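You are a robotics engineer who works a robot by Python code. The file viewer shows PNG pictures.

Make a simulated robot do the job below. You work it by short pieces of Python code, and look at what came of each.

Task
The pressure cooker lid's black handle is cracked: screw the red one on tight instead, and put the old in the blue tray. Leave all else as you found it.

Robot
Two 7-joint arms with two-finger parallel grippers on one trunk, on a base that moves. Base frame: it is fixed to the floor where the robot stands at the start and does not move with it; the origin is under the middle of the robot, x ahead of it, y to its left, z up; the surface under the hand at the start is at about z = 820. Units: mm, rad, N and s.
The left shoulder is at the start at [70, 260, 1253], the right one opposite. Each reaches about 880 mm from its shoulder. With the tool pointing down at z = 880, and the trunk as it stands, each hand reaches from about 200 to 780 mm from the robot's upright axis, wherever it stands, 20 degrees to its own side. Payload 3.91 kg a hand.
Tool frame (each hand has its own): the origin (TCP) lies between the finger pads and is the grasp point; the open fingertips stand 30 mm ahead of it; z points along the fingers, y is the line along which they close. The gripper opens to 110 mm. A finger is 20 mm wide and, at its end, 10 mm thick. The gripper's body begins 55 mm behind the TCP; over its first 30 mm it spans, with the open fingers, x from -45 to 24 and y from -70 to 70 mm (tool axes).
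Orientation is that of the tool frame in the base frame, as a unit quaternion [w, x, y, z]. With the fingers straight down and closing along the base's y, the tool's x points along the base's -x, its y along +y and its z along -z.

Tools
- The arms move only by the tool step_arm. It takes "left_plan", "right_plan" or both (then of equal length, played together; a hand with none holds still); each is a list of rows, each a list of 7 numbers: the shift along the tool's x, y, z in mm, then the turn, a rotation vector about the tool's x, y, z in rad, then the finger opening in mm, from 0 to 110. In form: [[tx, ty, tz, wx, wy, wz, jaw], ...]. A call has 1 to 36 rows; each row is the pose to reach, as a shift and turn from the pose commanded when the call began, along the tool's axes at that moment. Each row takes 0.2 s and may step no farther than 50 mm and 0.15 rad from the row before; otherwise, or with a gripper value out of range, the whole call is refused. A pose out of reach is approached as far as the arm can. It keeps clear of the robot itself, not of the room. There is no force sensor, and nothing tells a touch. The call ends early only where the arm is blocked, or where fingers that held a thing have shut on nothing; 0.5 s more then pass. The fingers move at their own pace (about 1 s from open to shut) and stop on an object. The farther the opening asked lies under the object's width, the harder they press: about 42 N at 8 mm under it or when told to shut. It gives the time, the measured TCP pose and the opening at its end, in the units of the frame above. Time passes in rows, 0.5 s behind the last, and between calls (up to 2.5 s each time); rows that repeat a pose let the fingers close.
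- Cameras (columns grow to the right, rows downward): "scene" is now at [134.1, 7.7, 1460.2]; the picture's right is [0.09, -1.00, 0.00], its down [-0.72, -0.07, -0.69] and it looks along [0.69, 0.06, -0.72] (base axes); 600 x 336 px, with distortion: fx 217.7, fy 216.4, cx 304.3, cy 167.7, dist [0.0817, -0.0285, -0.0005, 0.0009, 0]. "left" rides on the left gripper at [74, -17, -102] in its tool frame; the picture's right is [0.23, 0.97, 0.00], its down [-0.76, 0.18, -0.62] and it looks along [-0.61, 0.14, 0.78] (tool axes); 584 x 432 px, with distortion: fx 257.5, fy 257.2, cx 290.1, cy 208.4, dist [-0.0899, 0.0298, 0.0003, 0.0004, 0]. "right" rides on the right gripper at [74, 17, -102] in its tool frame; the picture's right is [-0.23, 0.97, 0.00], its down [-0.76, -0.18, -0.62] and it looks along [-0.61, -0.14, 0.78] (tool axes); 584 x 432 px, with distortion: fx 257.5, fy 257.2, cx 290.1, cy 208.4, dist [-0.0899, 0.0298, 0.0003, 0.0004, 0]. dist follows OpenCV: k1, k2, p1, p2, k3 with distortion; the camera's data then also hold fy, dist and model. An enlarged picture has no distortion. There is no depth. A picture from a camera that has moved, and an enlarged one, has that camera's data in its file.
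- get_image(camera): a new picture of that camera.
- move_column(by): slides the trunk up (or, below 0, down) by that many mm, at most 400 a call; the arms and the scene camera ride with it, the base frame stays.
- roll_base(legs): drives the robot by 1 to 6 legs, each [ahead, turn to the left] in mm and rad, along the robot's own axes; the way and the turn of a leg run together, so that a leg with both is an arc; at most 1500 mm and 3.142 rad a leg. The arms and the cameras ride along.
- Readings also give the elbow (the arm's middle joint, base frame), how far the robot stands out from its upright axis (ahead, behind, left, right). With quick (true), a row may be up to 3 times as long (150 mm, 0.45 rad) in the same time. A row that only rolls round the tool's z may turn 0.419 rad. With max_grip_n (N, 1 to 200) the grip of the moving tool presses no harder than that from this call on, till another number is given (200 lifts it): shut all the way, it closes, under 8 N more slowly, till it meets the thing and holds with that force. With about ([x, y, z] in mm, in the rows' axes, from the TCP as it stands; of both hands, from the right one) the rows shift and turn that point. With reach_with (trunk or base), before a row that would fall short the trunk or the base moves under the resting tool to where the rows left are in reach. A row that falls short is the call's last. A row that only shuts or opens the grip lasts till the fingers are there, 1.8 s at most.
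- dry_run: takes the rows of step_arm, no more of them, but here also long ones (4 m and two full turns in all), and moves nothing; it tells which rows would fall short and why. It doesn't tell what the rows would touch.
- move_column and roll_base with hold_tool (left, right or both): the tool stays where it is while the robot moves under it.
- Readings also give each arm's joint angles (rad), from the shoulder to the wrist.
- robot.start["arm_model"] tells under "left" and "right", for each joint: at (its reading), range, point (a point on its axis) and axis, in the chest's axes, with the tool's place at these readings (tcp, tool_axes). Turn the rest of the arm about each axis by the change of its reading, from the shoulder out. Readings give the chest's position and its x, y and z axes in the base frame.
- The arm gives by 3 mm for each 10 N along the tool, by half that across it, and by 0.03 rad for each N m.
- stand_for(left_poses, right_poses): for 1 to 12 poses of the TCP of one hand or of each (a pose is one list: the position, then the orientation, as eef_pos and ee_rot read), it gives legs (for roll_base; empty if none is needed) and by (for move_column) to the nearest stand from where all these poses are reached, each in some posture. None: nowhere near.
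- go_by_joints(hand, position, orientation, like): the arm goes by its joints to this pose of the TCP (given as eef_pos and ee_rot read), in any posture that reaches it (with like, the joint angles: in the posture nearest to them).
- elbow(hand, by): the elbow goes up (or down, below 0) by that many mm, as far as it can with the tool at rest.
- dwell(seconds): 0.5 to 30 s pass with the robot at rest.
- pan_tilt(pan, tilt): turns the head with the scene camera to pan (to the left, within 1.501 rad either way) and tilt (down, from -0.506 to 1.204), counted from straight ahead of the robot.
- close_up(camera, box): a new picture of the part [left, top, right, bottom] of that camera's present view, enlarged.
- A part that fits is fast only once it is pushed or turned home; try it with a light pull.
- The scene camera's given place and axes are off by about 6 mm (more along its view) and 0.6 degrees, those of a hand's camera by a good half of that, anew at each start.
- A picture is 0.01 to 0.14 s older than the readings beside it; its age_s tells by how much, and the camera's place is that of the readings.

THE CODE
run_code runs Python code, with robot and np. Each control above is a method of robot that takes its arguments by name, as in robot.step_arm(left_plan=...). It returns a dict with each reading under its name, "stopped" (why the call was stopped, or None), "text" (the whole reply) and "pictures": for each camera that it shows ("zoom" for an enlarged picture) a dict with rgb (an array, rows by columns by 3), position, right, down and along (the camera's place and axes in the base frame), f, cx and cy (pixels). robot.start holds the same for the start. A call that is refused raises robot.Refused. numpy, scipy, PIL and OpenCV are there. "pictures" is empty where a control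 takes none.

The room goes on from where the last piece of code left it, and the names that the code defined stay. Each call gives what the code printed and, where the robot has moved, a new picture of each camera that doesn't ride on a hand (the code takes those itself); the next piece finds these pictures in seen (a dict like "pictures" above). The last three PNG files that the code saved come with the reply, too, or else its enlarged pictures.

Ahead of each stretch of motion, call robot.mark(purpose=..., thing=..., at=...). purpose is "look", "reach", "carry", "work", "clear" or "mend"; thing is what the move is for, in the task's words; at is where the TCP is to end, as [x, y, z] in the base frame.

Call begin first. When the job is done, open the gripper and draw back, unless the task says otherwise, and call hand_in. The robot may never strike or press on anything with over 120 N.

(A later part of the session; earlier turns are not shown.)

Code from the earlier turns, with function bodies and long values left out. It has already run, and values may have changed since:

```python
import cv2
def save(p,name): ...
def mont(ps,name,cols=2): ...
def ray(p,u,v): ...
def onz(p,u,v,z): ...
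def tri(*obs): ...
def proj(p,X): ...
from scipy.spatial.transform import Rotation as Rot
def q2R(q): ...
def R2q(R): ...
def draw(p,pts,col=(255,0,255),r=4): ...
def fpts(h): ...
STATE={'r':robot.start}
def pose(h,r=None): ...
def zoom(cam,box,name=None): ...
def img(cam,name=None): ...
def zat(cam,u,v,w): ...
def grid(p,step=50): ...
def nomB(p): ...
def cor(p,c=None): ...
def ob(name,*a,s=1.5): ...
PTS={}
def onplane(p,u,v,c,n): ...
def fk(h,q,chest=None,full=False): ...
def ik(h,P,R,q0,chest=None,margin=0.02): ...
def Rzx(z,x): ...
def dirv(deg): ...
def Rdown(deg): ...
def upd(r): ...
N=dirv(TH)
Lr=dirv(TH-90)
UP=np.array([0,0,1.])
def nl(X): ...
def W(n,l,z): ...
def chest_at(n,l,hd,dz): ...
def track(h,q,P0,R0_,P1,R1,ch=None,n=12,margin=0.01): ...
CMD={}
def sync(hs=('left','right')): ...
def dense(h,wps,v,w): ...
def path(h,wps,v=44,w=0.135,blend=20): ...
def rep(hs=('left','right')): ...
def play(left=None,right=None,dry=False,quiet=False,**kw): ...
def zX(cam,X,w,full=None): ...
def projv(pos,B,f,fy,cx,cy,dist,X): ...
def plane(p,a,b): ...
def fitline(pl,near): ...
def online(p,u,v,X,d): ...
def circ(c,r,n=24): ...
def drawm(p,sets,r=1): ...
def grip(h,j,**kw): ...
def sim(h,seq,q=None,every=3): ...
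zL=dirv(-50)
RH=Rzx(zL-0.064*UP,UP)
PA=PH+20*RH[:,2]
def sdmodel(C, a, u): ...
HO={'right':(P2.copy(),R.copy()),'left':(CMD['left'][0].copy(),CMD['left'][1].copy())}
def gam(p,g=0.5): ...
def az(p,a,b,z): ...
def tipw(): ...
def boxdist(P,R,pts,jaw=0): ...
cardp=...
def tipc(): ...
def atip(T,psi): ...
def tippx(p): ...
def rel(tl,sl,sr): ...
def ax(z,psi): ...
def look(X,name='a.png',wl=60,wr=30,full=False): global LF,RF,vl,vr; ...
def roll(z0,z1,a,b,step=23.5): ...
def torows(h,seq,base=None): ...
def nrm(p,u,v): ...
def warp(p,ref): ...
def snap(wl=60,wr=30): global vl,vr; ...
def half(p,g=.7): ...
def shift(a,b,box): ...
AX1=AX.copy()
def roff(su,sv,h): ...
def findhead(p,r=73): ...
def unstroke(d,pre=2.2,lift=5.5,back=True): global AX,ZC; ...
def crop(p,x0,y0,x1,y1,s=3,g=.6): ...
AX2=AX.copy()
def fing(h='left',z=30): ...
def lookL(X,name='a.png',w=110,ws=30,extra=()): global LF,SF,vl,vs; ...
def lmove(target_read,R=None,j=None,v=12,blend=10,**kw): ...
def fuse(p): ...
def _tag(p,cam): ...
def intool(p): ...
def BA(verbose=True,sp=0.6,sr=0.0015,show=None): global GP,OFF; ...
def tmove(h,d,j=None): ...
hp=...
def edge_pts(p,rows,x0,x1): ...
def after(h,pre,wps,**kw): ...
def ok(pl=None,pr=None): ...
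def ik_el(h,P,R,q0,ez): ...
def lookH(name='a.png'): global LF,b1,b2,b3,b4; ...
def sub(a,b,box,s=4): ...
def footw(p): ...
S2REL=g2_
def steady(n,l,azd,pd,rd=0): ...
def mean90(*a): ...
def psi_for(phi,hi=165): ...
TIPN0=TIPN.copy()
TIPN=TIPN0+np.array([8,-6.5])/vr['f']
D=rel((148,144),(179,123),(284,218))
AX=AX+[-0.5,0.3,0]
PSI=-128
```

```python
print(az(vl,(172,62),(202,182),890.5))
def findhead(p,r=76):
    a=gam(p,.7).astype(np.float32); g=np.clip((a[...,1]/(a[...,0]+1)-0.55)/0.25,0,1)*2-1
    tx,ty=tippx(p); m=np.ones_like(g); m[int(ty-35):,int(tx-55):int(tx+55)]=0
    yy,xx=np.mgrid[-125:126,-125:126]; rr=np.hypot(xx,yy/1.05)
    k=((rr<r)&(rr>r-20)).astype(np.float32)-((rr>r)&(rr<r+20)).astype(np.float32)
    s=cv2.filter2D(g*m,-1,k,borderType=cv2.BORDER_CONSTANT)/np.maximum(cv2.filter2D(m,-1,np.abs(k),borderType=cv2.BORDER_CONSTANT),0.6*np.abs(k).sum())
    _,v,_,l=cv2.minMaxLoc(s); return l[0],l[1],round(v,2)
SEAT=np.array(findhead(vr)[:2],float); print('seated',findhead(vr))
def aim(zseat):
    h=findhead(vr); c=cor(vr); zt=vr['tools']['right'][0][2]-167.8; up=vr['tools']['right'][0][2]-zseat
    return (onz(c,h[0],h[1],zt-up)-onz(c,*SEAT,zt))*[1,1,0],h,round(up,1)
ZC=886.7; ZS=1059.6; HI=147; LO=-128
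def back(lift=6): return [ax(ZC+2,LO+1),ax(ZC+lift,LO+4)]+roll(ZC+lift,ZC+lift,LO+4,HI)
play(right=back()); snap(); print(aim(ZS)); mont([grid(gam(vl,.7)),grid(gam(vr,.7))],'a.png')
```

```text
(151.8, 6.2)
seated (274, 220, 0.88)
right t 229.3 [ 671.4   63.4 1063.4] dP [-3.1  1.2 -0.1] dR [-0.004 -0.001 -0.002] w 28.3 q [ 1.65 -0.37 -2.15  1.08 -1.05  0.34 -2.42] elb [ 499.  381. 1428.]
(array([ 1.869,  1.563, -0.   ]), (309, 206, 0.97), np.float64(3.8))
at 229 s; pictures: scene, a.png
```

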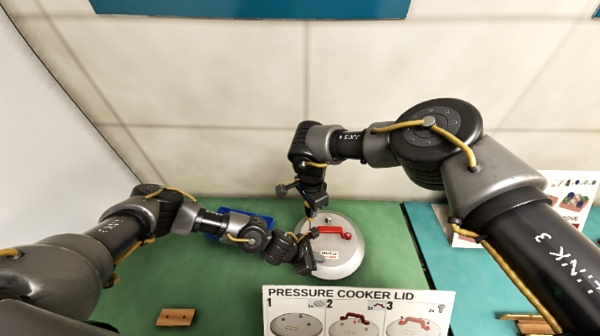

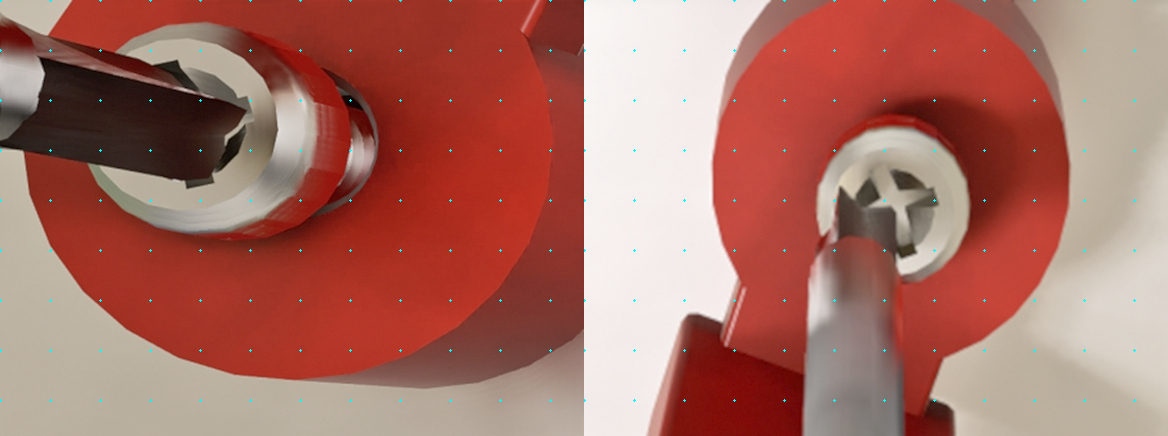

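```python
DH=np.zeros(3); HI=145
def ax(z,psi): return (np.array([AX[0],AX[1],z+170.8])+DH*np.clip((psi-LO)/(HI-LO),0,1),Rdown(psi),0.)
def instroke(d,pre=2.5,lift=7.3,rewind=True):
    global ZC,ZS,DH
    z=ZC; ZC-=0.75; ZS-=0.75; DH=DH+d; zl=CMD['right'][0][2]-170.8
    seq=([ax(zl,HI)] if np.linalg.norm(d)>1 else [])+[ax(z+3.5,HI),ax(z-pre,HI)]+roll(z-pre,ZC-pre,HI,LO)
    r=play(right=seq+(back(lift) if rewind else back(lift)[:2]),quiet=True)
    print('t',r['time'],'ZC',round(ZC,1),'w',r['right_width'],'dP',(pose('right')[0]-CMD['right'][0]).round(1)); return r
hb=np.array([240,30,345,235]); fb=[10,230,160,400]; log=[(vl,vr)]; d=aim(ZS)[0]
for i in range(5):
    r=instroke(0.75*d); log.append(snap()); s=shift(log[-2][0],vl,hb); f=shift(log[-2][0],vl,fb); hb+=[s[0],s[1]]*2; d,h,up=aim(ZS); print(s,f,d,h,up)
    if r['stopped'] or not(5<s[0]-f[0]<15) or h[2]<0.7 or np.linalg.norm(d)>3.5: break
mont([half(l[0]) for l in log[1:][-4:]]+[half(l[1]) for l in log[1:][-4:]],'a.png',cols=min(4,len(log)-1))
```

```text
t 235.9 ZC 886.0 w 28.3 dP [-2.9  1.3  0.5]
(7, 1, 0.98) (-2, 0, 1.0) [ 0.418 -0.099 -0.   ] (278, 202, 0.97) 5.4
t 242.6 ZC 885.2 w 28.3 dP [-2.1  0.2  0.4]
(5, -2, 0.99) (-4, -4, 1.0) [ 0.182  0.489 -0.   ] (281, 188, 0.97) 6.7
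t 249.2 ZC 884.5 w 28.3 dP [-4.1  0.5  0.4]
(8, 3, 0.98) (-1, 0, 1.0) [ 1.659 -0.652 -0.   ] (286, 217, 0.96) 6.2
t 255.9 ZC 883.7 w 28.3 dP [-2.4  0.8  1.1]
(9, 2, 0.96) (0, 1, 1.0) [-2.136  0.01  -0.   ] (252, 172, 0.94) 6.2
t 262.5 ZC 883.0 w 28.3 dP [-3.3  0.7  0.9]
(8, 1, 0.95) (-1, 0, 1.0) [ 0.617 -0.041 -0.   ] (281, 201, 0.97) 6.0
at 263 s; pictures: scene, a.png
```

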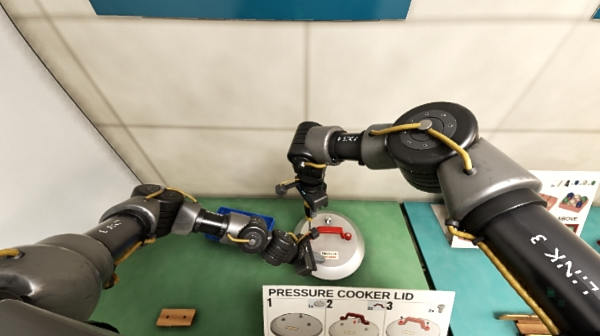

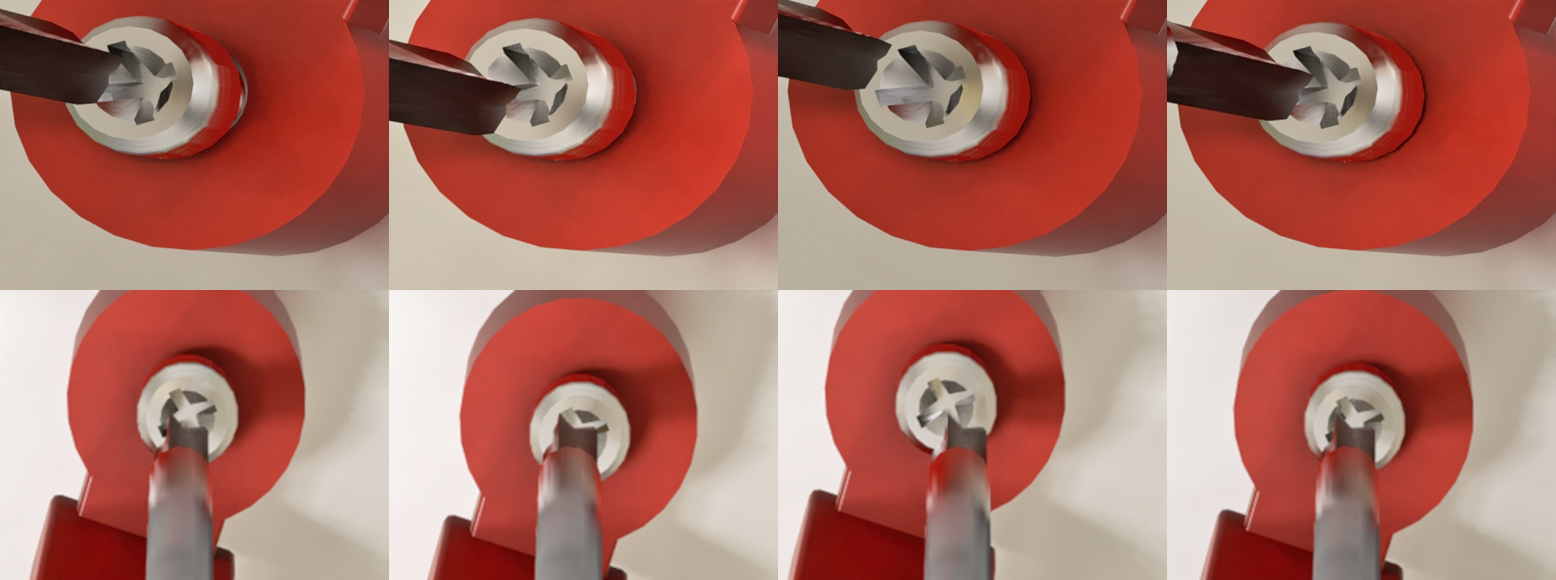

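```python
ST1=dict(AX=AX.copy(),DH=DH.copy(),ZC=ZC,ZS=ZS,vl=vl,vr=vr,hb=hb.copy())
a1=az(S2REL,(290,347),(317,408),891);a2=az(S2REL,(269,387),(339,366),891); PHI2=mean90(a1[0],a2[0])
def psi_for(phi,hi=165): return hi-((hi-(phi-7))%90)
PSI=psi_for(PHI2); print(a1,a2,PSI,AX-AX1,DH,AX2)
a=ax(952,HI); AX=AX2+(AX-AX1)*[.7,1,0]; DH=DH*0.5
pr=path('right',[a,ax(952,PSI),ax(905,PSI)],v=25,blend=12)+[ax(899,PSI),ax(897,PSI)]
robot.mark(purpose='reach',thing='right screw',at=ax(888,PSI)[0].round().tolist())
play(right=pr)
SF=img('scene'); US=proj(cor(SF),PTS['s2']+[0,0,4]); snap(); vs=zat('scene',*US,20)
print(aim(1060.6),vr['tools']['right'][0]); mont([grid(gam(vr,.7)),grid(gam(vs,.7))],'a.png')
```

```text
(147.7, 6.5) (-123.5, 6.4) 140.1 [ 2.938 -0.327  0.   ] [1.494 0.983 0.   ] [ 729.179  -64.76  1056.609]
right t 265.8 [ 728.4  -63.3 1069.8] dP [-3.6  1.3  2. ] dR [-0.003 -0.003 -0.001] w 28.3 q [ 1.68 -0.03 -2.13  1.37 -1.03  0.22 -2.4 ] elb [ 504.  509. 1444.]
(array([ 1.415, -1.346, -0.   ]), (279, 211, 0.8), np.float64(8.7)) [ 728.264  -63.523 1069.32 ]
at 266 s; pictures: scene, a.png
```

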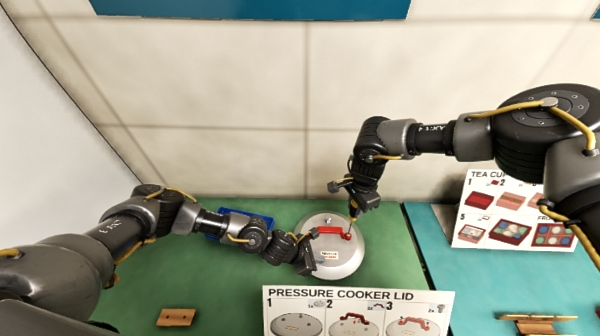

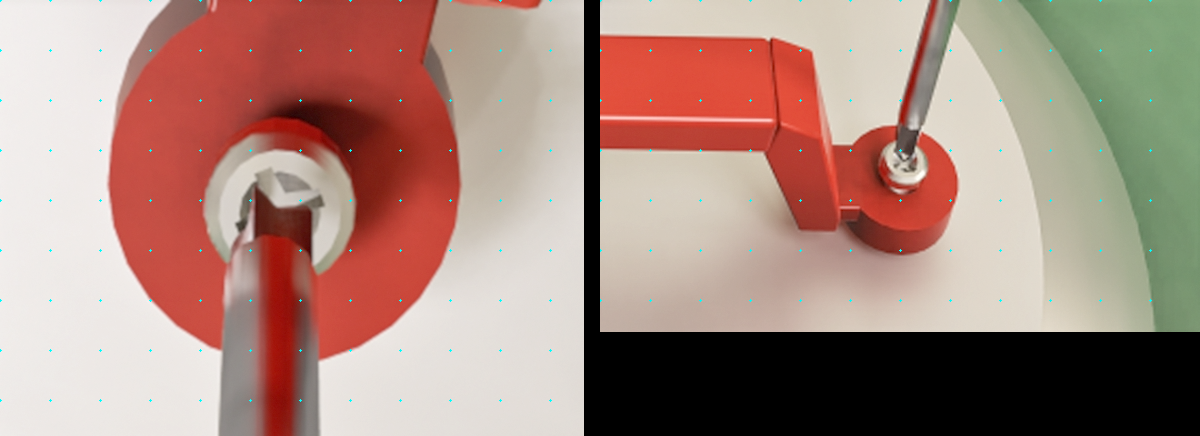

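```python
d=aim(1060.6)[0]; DH=DH+0.75*d
play(right=[ax(896,PSI),ax(893.5,PSI)]); snap(); vs=zat('scene',*US,20); d,h,up=aim(1060.6); print(d,h,up); m_=[grid(gam(vr,.7)),grid(gam(vs,.7))]
if np.linalg.norm(d)<1.8 and h[2]>0.7:
    DH=DH+0.9*d
    robot.mark(purpose='work',thing='right screw',at=ax(882,PSI)[0].round().tolist())
    play(right=[ax(893,PSI),ax(891.3,PSI),ax(889,PSI),ax(886.5,PSI)]); snap(); vs=zat('scene',*US,20); print(aim(1060.6)); m_+=[grid(gam(vr,.7)),grid(gam(vs,.7))]
mont(m_,'a.png')
```

```text
right t 266.5 [ 727.6  -64.3 1064.9] dP [-5.4  1.3  0.6] dR [-0.001 -0.002 -0.001] w 28.3 q [ 1.68 -0.03 -2.14  1.37 -1.03  0.21 -2.4 ] elb [ 502.  512. 1442.]
[ 0.851  0.369 -0.   ] (287, 203, 0.8) 4.7
right t 267.6 [ 730.8  -65.4 1060.4] dP [-3.  -0.1  3.1] dR [ 0.     0.    -0.004] w 28.3 q [ 1.66 -0.03 -2.14  1.35 -1.02  0.21 -2.42] elb [ 504.  508. 1437.]
(array([-0.213,  0.056,  0.   ]), (272, 219, 0.78), np.float64(-0.4))
at 268 s; pictures: scene, a.png
```

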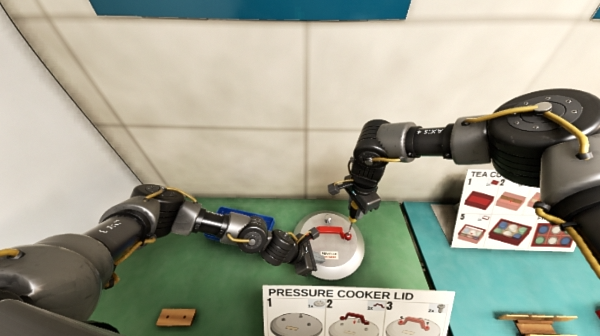

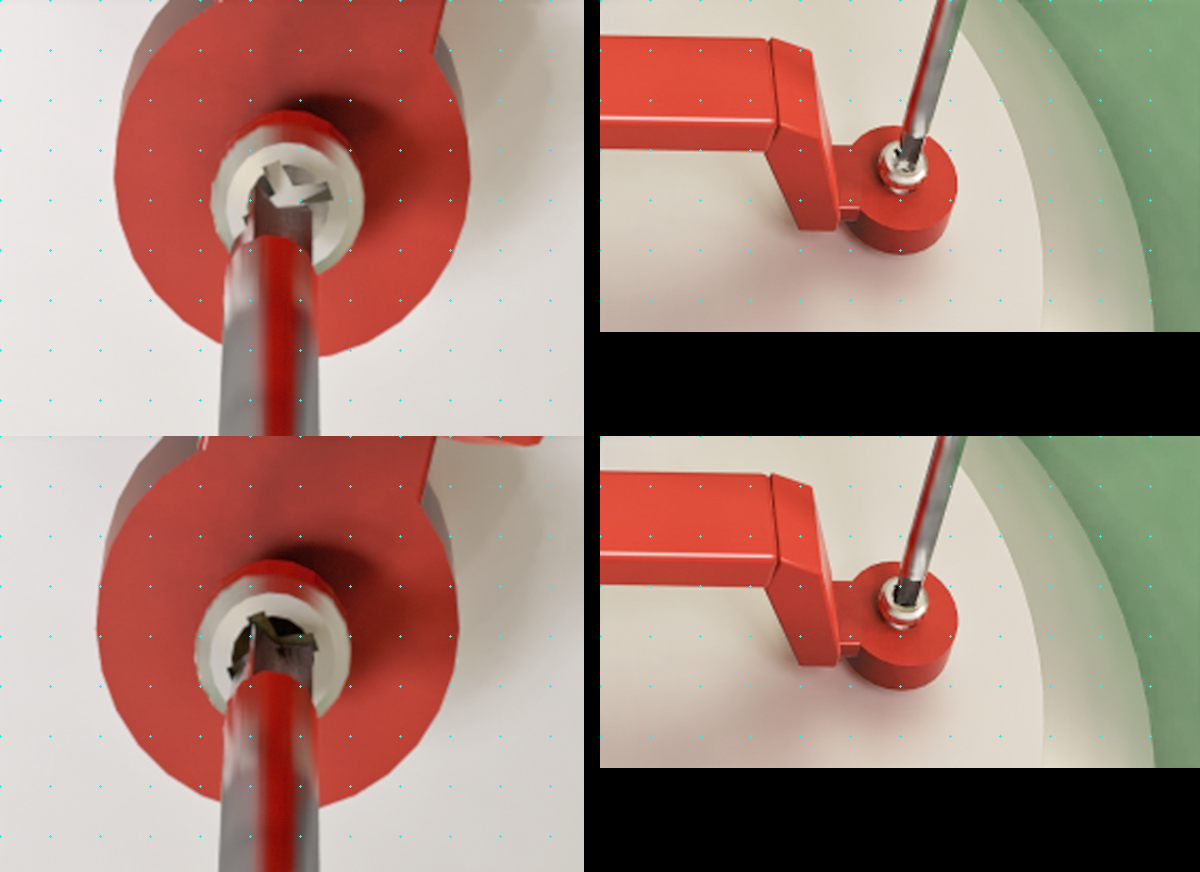

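```python
log=[(vs,vr)]; AX=AX+[-0.3,-0.5,0]; DH=DH+[0.3,0.5,0]; ZC=886.7; ZS=1059.6
play(right=[ax(884.7,PSI),ax(884.7,PSI-5)]+roll(884.7,884,PSI-5,LO,step=21)+back(7.3)); snap(); vs=zat('scene',*US,20); log.append((vs,vr)); d,h,up=aim(ZS); print(d,h,up)
if h[2]>0.7 and np.linalg.norm(d)<3.5:
    r=instroke(0.75*d); snap(); vs=zat('scene',*US,20); log.append((vs,vr)); d,h,up=aim(ZS); print(d,h,up)
mont([crop(l[0],240,115,370,245) for l in log]+[half(l[1]) for l in log],'a.png',cols=len(log))
```

```text
right t 274.1 [ 729.8  -65.1 1066.7] dP [-4.   0.2  1.9] dR [-0.004 -0.001  0.002] w 28.3 q [ 1.74 -0.06 -2.26  1.39 -0.9   0.28 -2.43] elb [ 504.  496. 1458.]
[-0.93   0.766 -0.   ] (272, 171, 0.82) 7.4
t 280.6 ZC 886.0 w 28.3 dP [-2.2  1.3  1. ]
[ 0.094 -0.277 -0.   ] (273, 197, 0.81) 6.3
at 281 s; pictures: scene, a.png
```

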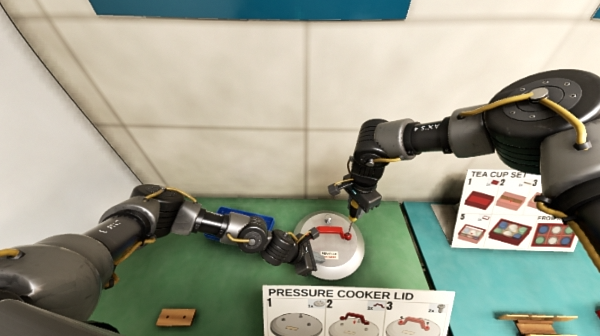

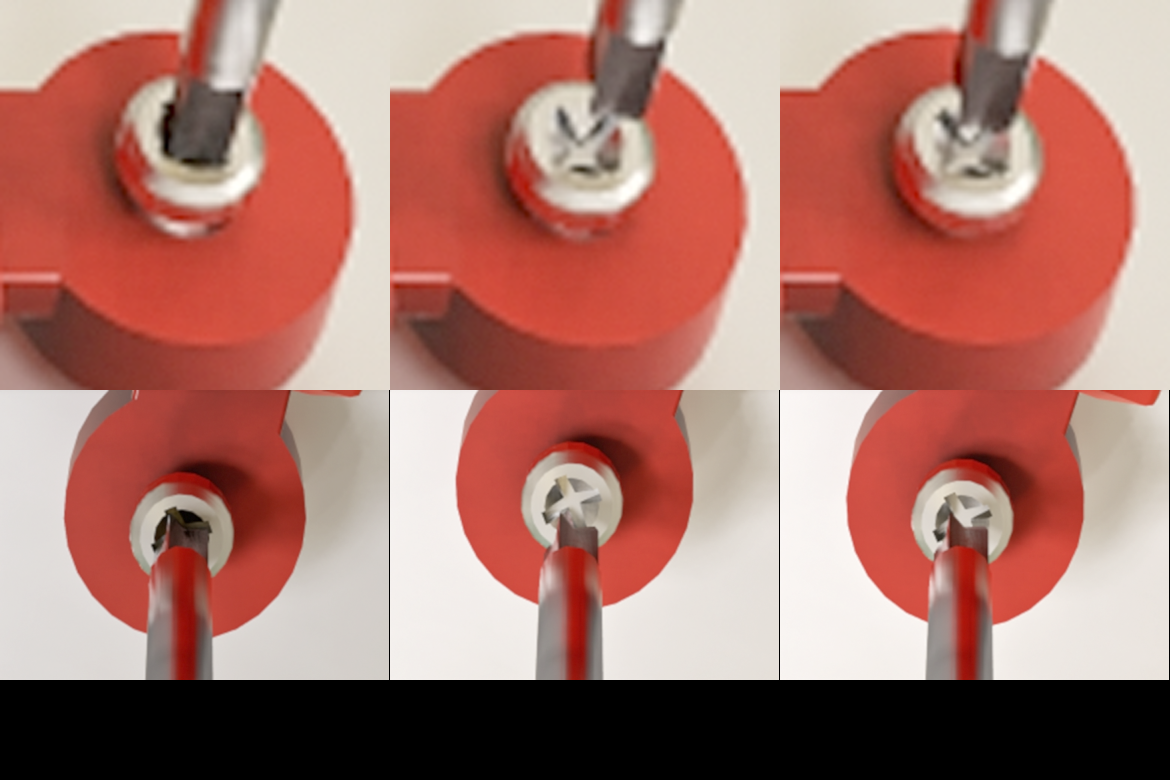

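```python
log=[]
for i in range(4):
    r=instroke(0.75*d); snap(); vs=zat('scene',*US,20); log.append((vs,vr)); d,h,up=aim(ZS); print(d,h,up)
    if r['stopped'] or h[2]<0.65 or np.linalg.norm(d)>3.5: break
mont([crop(l[0],240,115,370,245) for l in log]+[half(l[1]) for l in log],'a.png',cols=len(log))
```

```text
t 287.1 ZC 885.2 w 28.3 dP [-2.7 -0.2  1.7]
[-0.923  0.465 -0.   ] (269, 175, 0.81) 7.2
t 293.5 ZC 884.5 w 28.3 dP [-2.1  0.9  0.9]
[ 0.451  0.472 -0.   ] (284, 195, 0.8) 5.7
t 300.0 ZC 883.7 w 28.3 dP [-2.2  2.4  1.5]
[-0.344 -2.348 -0.   ] (249, 213, 0.78) 6.8
t 306.9 ZC 883.0 w 28.3 dP [-3.1  0.7  1.2]
[ 0.572  0.285 -0.   ] (283, 196, 0.8) 6.2
at 307 s; pictures: scene, a.png
```

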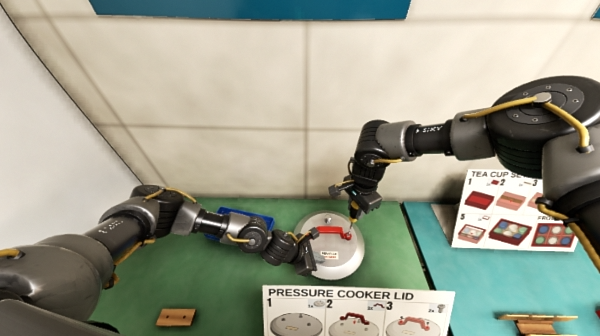

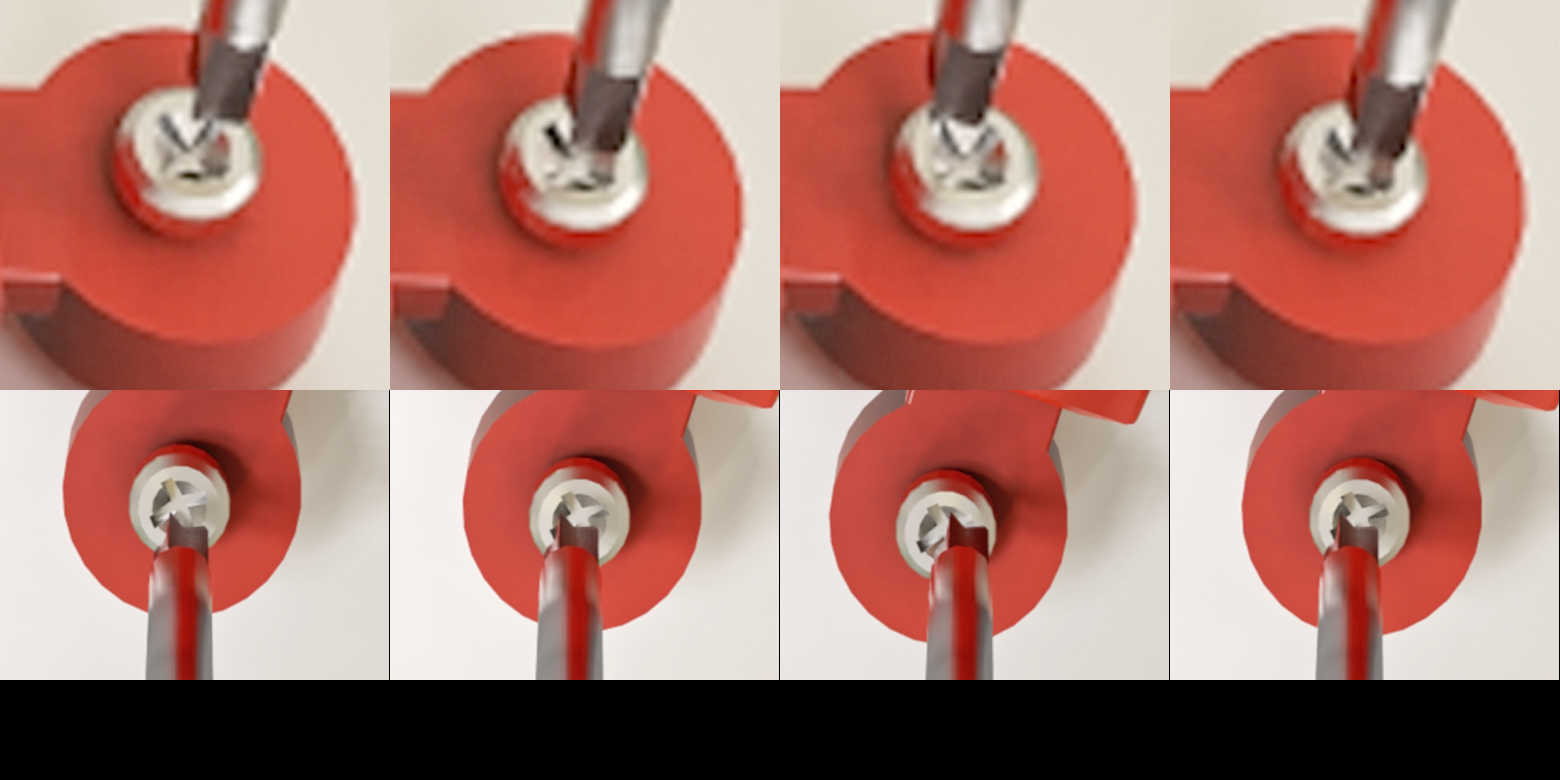

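```python
def lag(): return float(Rot.from_matrix(vr['tools']['right'][1]@CMD['right'][1].T).as_rotvec()[2])
DH=DH+0.75*d; z=ZC; PSI=45; base_l=vl; ZP=z-5
play(right=[ax(z+3.5,HI),ax(z-1,HI),ax(ZP,HI-2)]+roll(ZP,ZP,HI-2,PSI,step=20)); log=[snap()]; print(PSI,round(lag(),4),findhead(vr),shift(base_l,vl,fb))
while PSI>-125:
    play(right=[ax(ZP,PSI-9),ax(ZP,PSI-21),ax(ZP,PSI-30)],quiet=True); PSI-=30; log.append(snap()); f=shift(base_l,vl,fb)
    s=shift(log[0][1],vr,(228,170,325,225)); print(PSI,round(lag(),4),(vr['tools']['right'][0]-CMD['right'][0]).round(1),findhead(vr),f,s,STATE['r']['right_width'])
    if lag()>0.010 or abs(f[0])+abs(f[1])>20 or s[2]<0.6: break
mont([crop(l[1],175,120,375,320,s=2) for l in log],'a.png',cols=4)
```

```text
right t 309.1 [ 729.   -65.1 1054.1] dP [-3.2  0.6  5.3] dR [-0.004 -0.002  0.   ] w 28.3 q [ 1.53  0.02 -1.89  1.28 -1.25  0.06 -0.9 ] elb [ 503.  522. 1392.]
45 0.0008 (275, 219, 0.44) (2, -2, 1.0)
15 0.0046 [-4.1  2.2  6.7] (271, 218, 0.85) (2, -1, 1.0) (0, 1, 0.84) 28.3
-15 0.005 [-2.4  2.   6.2] (271, 218, 0.91) (3, -2, 1.0) (133, -101, 0.79) 28.3
-45 0.0035 [-1.3  1.8  5.9] (272, 219, 0.96) (2, -3, 1.0) (-82, 175, 0.79) 28.3
-75 0.0133 [-1.9  1.8  6.2] (272, 219, 0.95) (-2, -3, 1.0) (133, -54, 0.78) 28.3
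at 313 s; pictures: scene, a.png
```

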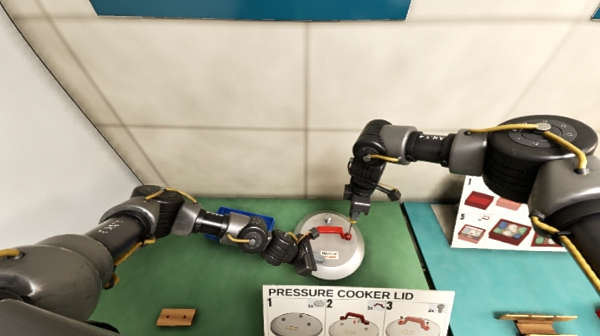

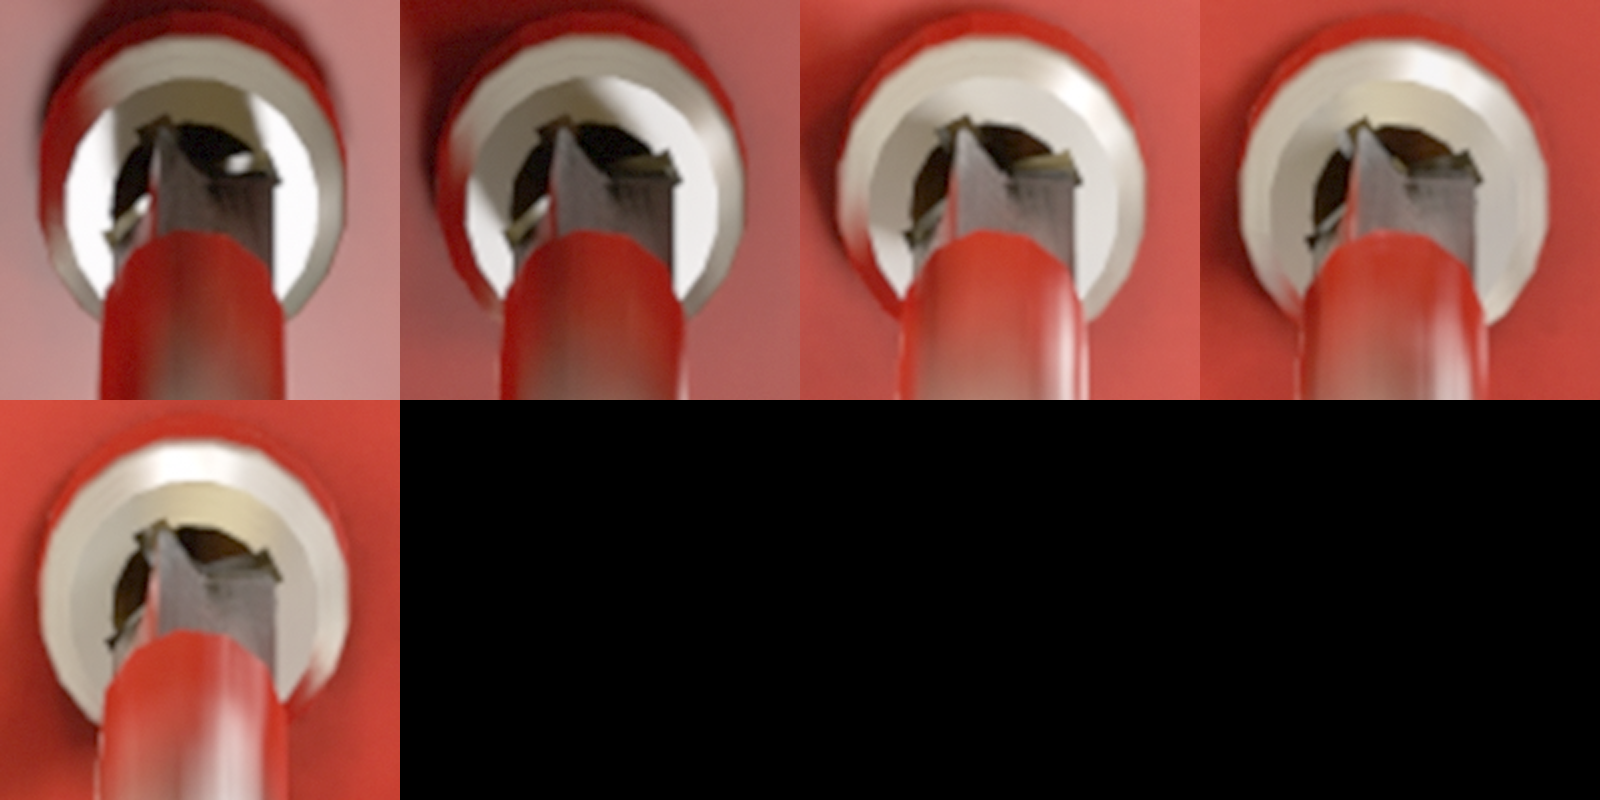

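```python
def tighten(da):
    global PSI
    play(right=[ax(ZP,PSI-da*.5),ax(ZP,PSI-da)],quiet=True); PSI-=da; log.append(snap())
    print(PSI,round(lag(),4),(vr['tools']['right'][0]-CMD['right'][0]).round(1),findhead(vr),shift(base_l,vl,fb),STATE['r']['right_width'],STATE['r']['right_joint angles'][6])
log=log[-2:]; tighten(12)
mont([crop(l[1],175,120,375,320,s=2) for l in log],'a.png',cols=4)
```

```text
-87 0.0194 [-1.3  1.7  6.2] (272, 219, 0.93) (-6, -5, 1.0) 28.3 1.4
at 314 s; pictures: scene, a.png
```

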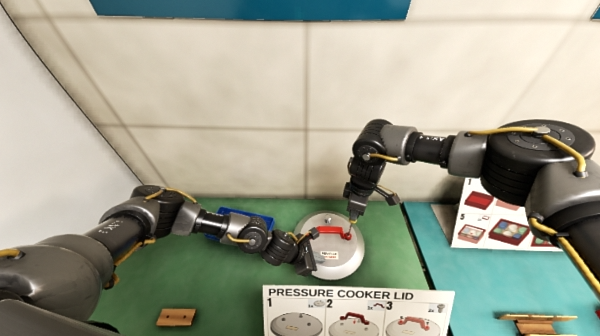

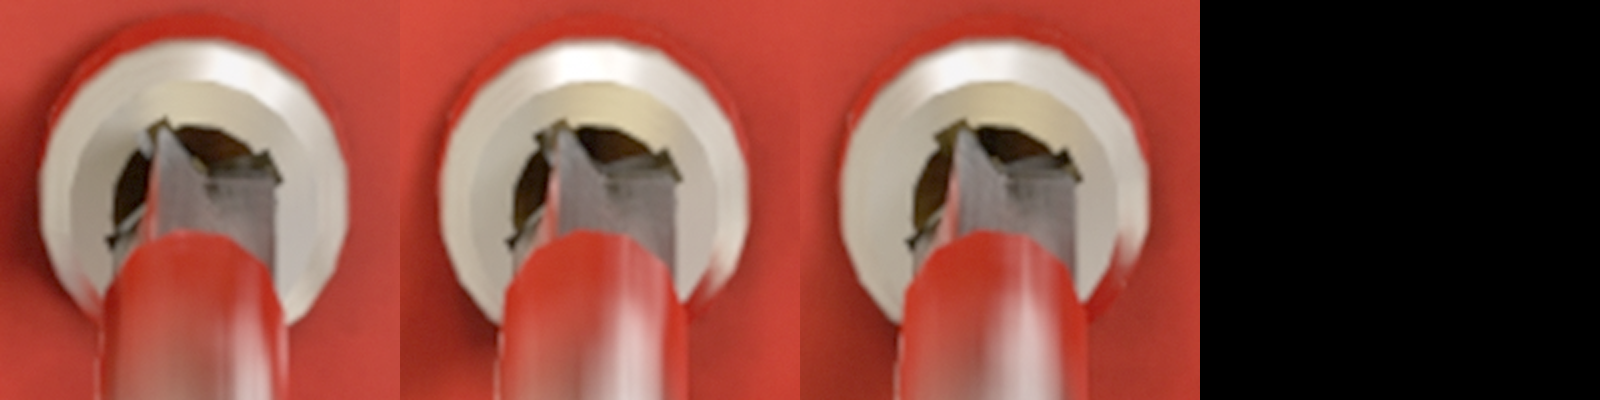

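```python
tighten(12)
mont([crop(l[1],175,120,375,320,s=2) for l in log[-4:]],'a.png',cols=4)
```

```text
-99 0.0234 [-1.3  2.8  6.1] (271, 219, 0.91) (-9, -7, 1.0) 28.3 1.618
at 315 s; pictures: scene, a.png
```

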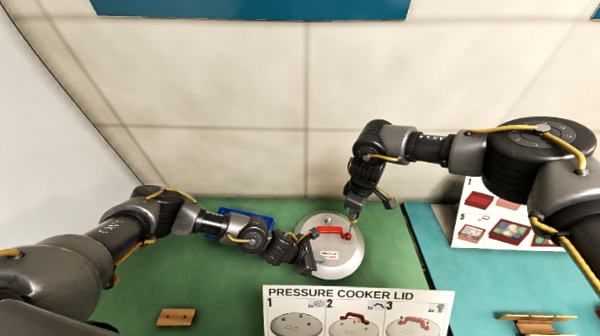

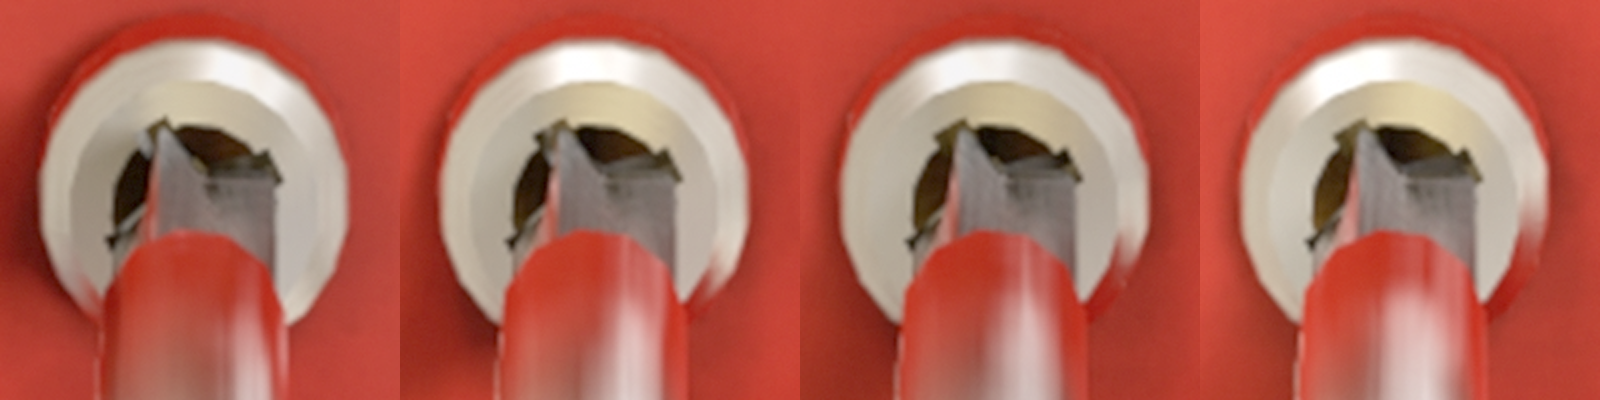

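```python
tighten(15)
mont([crop(l[1],175,120,375,320,s=2) for l in log[-4:]],'a.png',cols=4)
```

```text
-114 0.0318 [-1.1  2.4  5.5] (271, 219, 0.88) (-10, -6, 0.99) 28.3 1.862
at 316 s; pictures: scene, a.png
```

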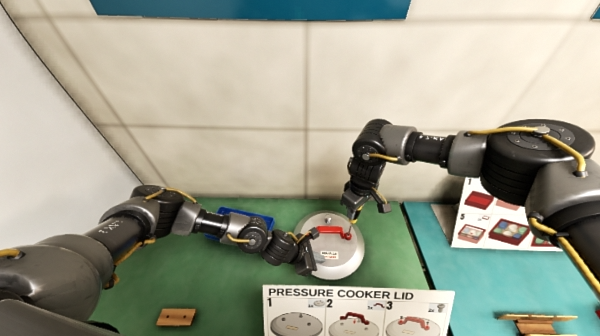

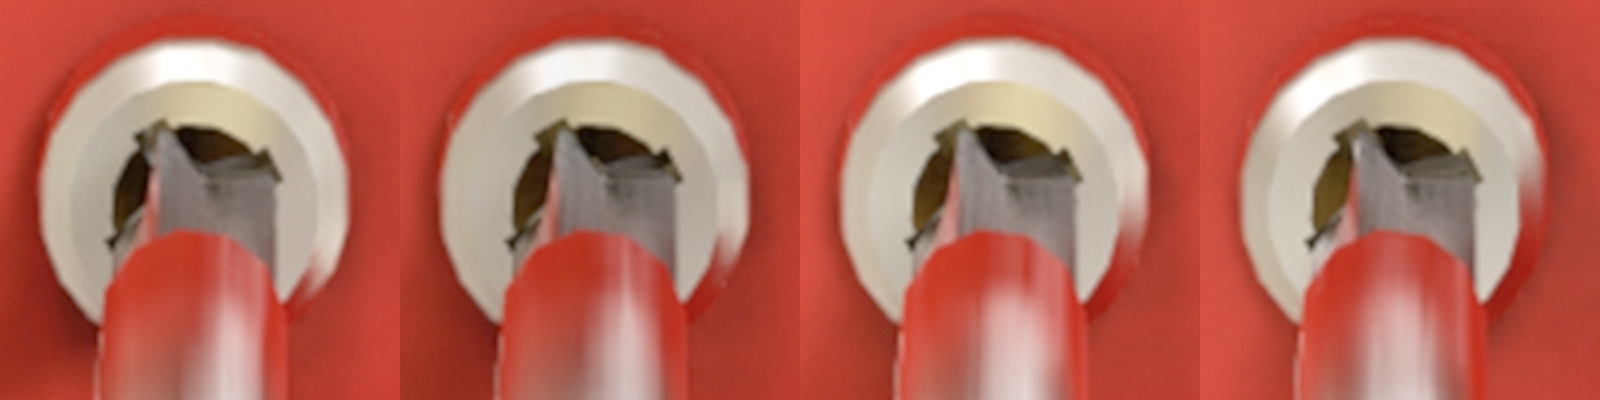

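```python
ST2=dict(AX=AX.copy(),DH=DH.copy(),PSI=PSI,ZP=ZP)
pre=[ax(ZC-1,PSI+3),ax(ZC+5,PSI+4.5),ax(ZC+14,PSI+6)]
p0=pre[-1][0]; AX=ST1['AX'].copy(); DH=ST1['DH'].copy(); ZC=ST1['ZC']; ZS=ST1['ZS']; p1=ax(ZC+9,HI)[0]
a0=PSI+6; lin=lambda k:Rdown(a0+(HI-a0)*k)
pr=after('right',pre,[([p0[0],p0[1],1120],lin(.2)),([*(p0[:2]+p1[:2])/2,1124],lin(.5)),([p1[0],p1[1],1120],lin(.8)),(p1,lin(1))],v=25,w=0.145,blend=12)
robot.mark(purpose='reach',thing='left screw',at=ax(ZC,HI)[0].round().tolist())
if ok(None,pr):
    play(right=pr); PSI=HI; snap(); d,h,up=aim(ZS); print(d,h,up); vs=zat('scene',*US,20); mont([grid(gam(vl,.7)),grid(gam(vr,.7)),crop(vs,240,115,370,245)],'a.png',cols=3)
```

```text
35 every row is in reach
right t 323.0 [ 673.5   64.4 1063.2] dP [-2.5  1.2  0.5] dR [-0.004  0.001 -0.005] w 28.3 q [ 1.64 -0.38 -2.15  1.07 -1.05  0.34 -2.39] elb [ 498.  373. 1426.]
[ 1.671 -0.243 -0.   ] (290, 209, 0.95) 7.1
at 323 s; pictures: scene, a.png
```

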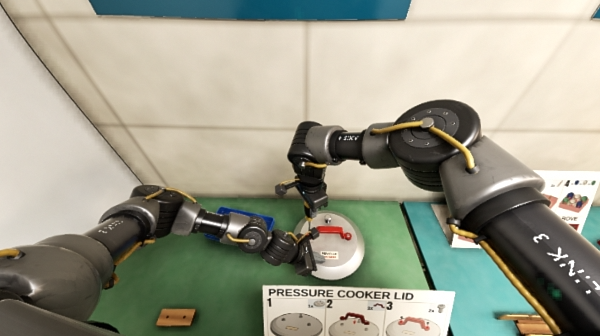

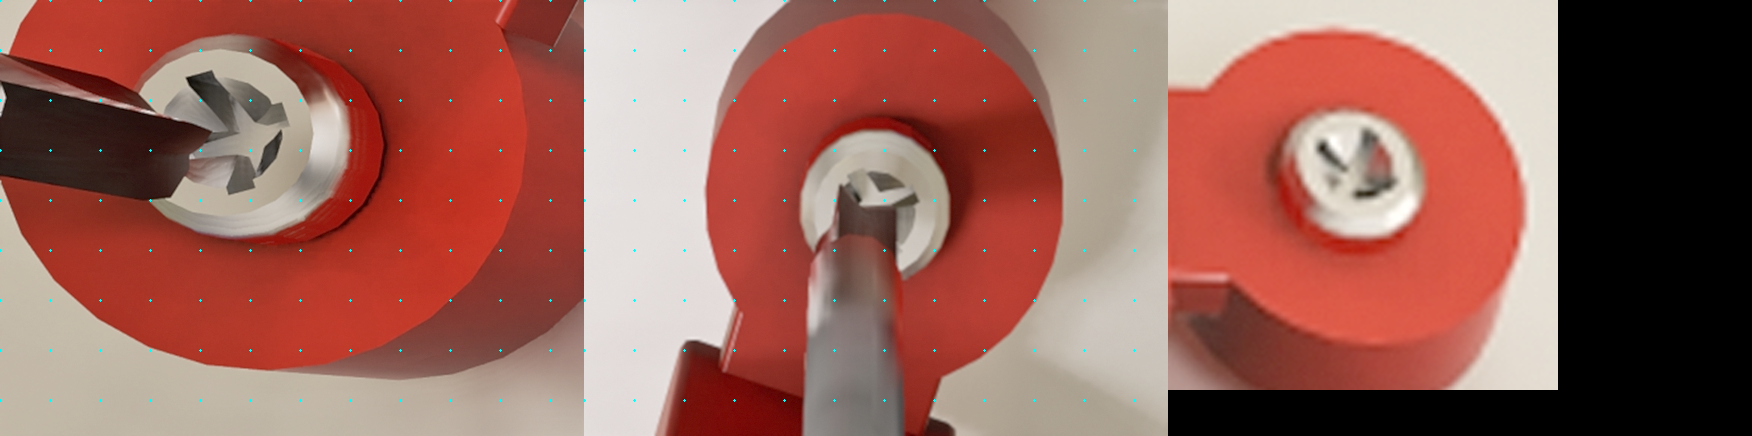

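```python
DH=DH+0.7*d; z=ZC; base_l=vl; ZP=z-5; PSI=-68
robot.mark(purpose='work',thing='left screw',at=ax(ZP,PSI)[0].round().tolist())
play(right=[ax(z+7,HI),ax(z+3.5,HI),ax(z-1,HI),ax(ZP,HI-2)]+roll(ZP,ZP,HI-2,-40,step=20)[:-1]+[ax(ZP,-45),ax(ZP,-58),ax(ZP,PSI)]); log=[snap()]
print(PSI,round(lag(),4),findhead(vr),shift(base_l,vl,fb)); mont([gam(vl,.7),gam(vr,.7)],'a.png')
```

```text
right t 326.9 [ 671.2   63.1 1055.1] dP [-3.9  0.7  6.3] dR [ 0.002 -0.004  0.022] w 28.3 q [ 1.51 -0.34 -1.92  0.97 -1.26  0.13  1.12] elb [ 499.  387. 1388.]
-68 0.0222 (272, 220, 0.85) (2, -1, 1.0)
at 327 s; pictures: scene, a.png
```

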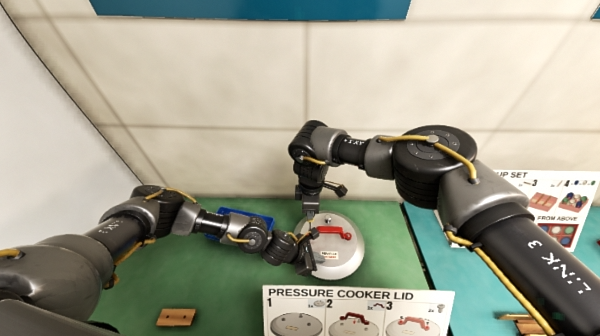

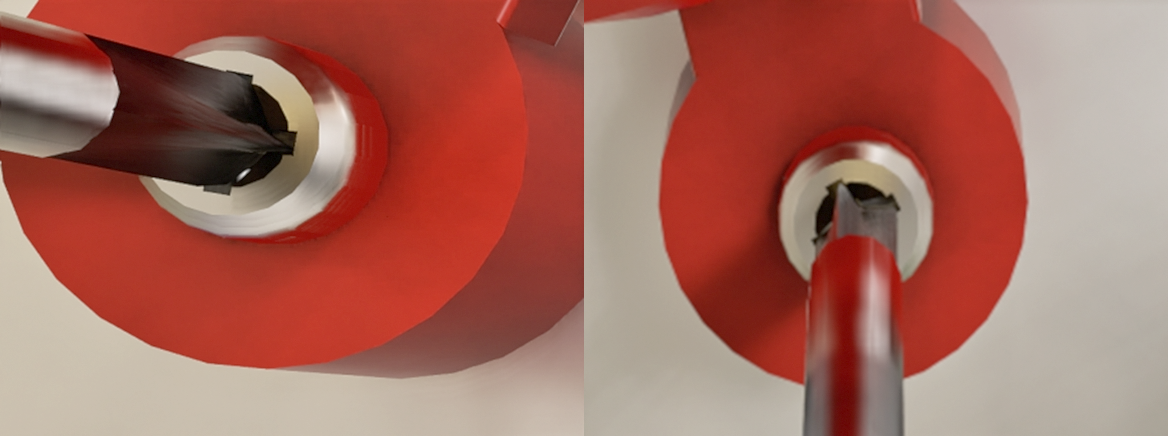

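```python
tighten(21); mont([gam(vl,.7),gam(vr,.7)],'a.png')
```

```text
-89 0.0283 [-3.1  1.4  6.3] (272, 220, 0.86) (3, -1, 1.0) 28.3 1.466
at 328 s; pictures: scene, a.png
```

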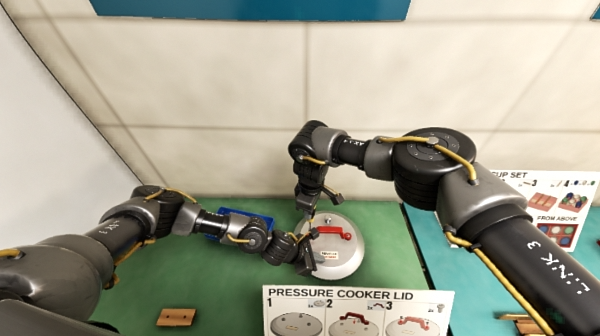

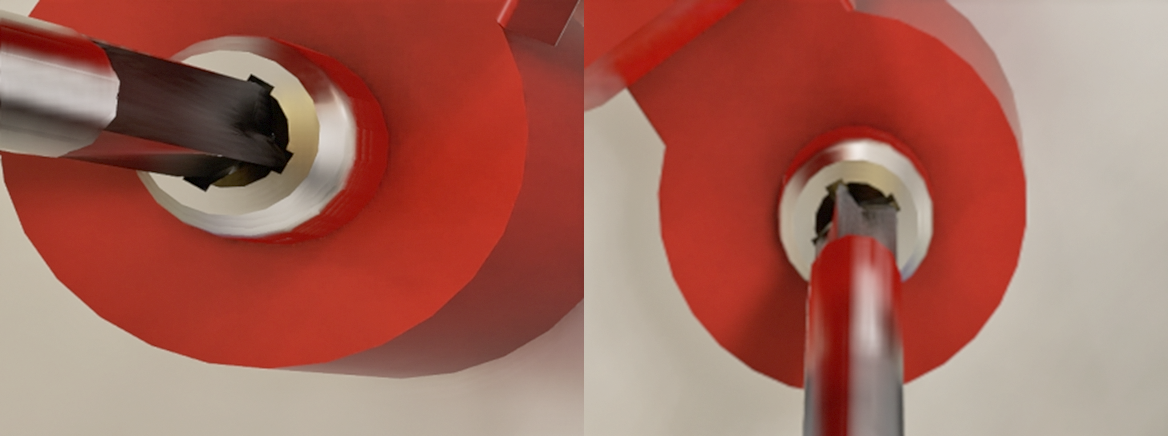

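```python
tighten(7)
pre=[ax(ZC-1,PSI+3),ax(ZC+5,PSI+4.5),ax(ZC+14,PSI+6)]
pr=after('right',pre,[(pre[-1][0]+[0,0,30],Rdown(PSI+30)),(HO['right'][0]+[1.5,0,-2.5],HO['right'][1])],v=25,w=0.145,blend=12)
P,R,_=CMD['left']; PHb=HO['left'][0]-40*RH[:,2]
pl=[tuple(CMD['left'])]*5+path('left',[(P+[0,0,45]-20*Lr,None,0),(W(590,140,1040),Rzx(zL-0.3*UP,UP),40),(PHb,RH,50)],v=20,w=0.09,blend=14)
mn=[]
for (a,Ra,j),(b,_,_) in zip(pl+[pl[-1]]*20,pr+[pr[-1]]*10):
    sd=[b+[0,0,z] for z in range(-170,-60,10)]+sum([circ(b+[0,0,z],r_,8) for z,r_ in((-66,14),(-50,14),(-30,32),(0,35),(30,35))],[])
    mn.append([boxdist(a,Ra,sd+circ(b+[0,0,55],80),j).min(),boxdist(a,Ra,hp,j).min(),boxdist(a,Ra,cardp,j).min()])
print(len(pl),len(pr),np.array(mn).T); ok(pl,pr); mont([gam(vl,.7),gam(vr,.7)],'a.png')
```

```text
-96 0.0315 [-2.6  1.1  6.3] (272, 220, 0.87) (2, -2, 1.0) 28.3 1.607
20 20 [[ 16.  17.  19.  19.  19.  19.  18.  14.  12.  11.  24.  35.  37.  44.  51.  41.  30.  24.  12.   7.   7.   7.   7.   7.   7.   7.   7.   7.   7.
    7.]
 [ 49.  49.  49.  49.  49.  55.  69.  66.  61.  61.  67.  78.  93. 110. 125. 138. 150. 165. 178. 184. 184. 184. 184. 184. 184. 184. 184. 184. 184.
  184.]
 [ 51.  51.  51.  51.  51.  53.  57.  59.  64.  64.  65.  67.  72.  80.  86.  92.  96. 100. 103. 105. 105. 105. 105. 105. 105. 105. 105. 105. 105.
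  105.]]
20 every row is in reach
at 329 s; pictures: scene, a.png
```

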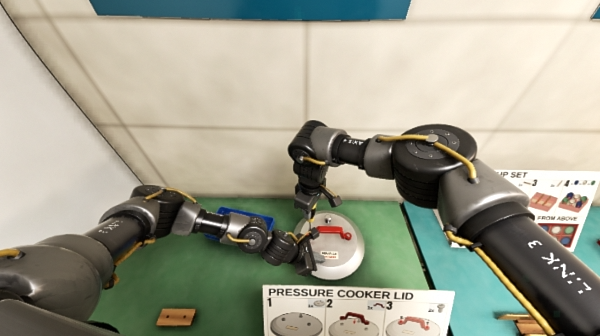

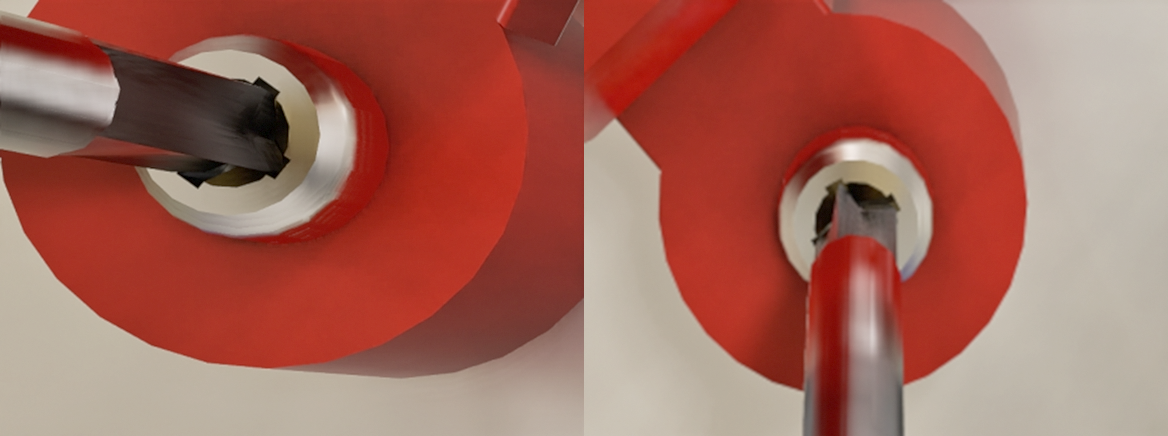

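```python
pl=[tuple(CMD['left'])]*5+path('left',[(P+[0,0,35]-25*Lr-8*N,None,0),(W(588,135,1035),Rzx(zL-0.3*UP,UP),40),(PHb,RH,50)],v=20,w=0.09,blend=14)
robot.mark(purpose='carry',thing='screwdriver',at=HO['right'][0].round().tolist())
if ok(pl,pr):
    play(pl,pr); LF=img('left'); RF=img('right'); SF=img('scene'); u1=zat('left',295,130,340); u2=zX('scene',PA,90,SF); mont([u1,RF,u2],'a.png',cols=3)
    PL,RL=LF['tools']['left']; PR,RR=RF['tools']['right']; print('neck end in left',RL.T@(PR+67*RR[:,2]-PL))
```

```text
20 every row is in reach
left t 333.2 [ 628.4   98.8 1109.8] dP [ 1.1  2.4 -2.8] dR [-0.001 -0.004 -0.004] w 50.6 q [ 0.8   0.95 -1.62  1.97  0.35  0.13 -2.25] elb [ 478. -289. 1244.]
right t 333.2 [ 664.2   49.3 1158.3] dP [-1.5  0.7  0.8] dR [-0.004 -0.001 -0.007] w 28.3 q [ 1.9  -0.3  -2.12  1.33 -1.01  0.45 -0.4 ] elb [ 489.  399. 1516.]
neck end in left [-13.977   4.57   62.082]
at 333 s; pictures: scene, a.png
```

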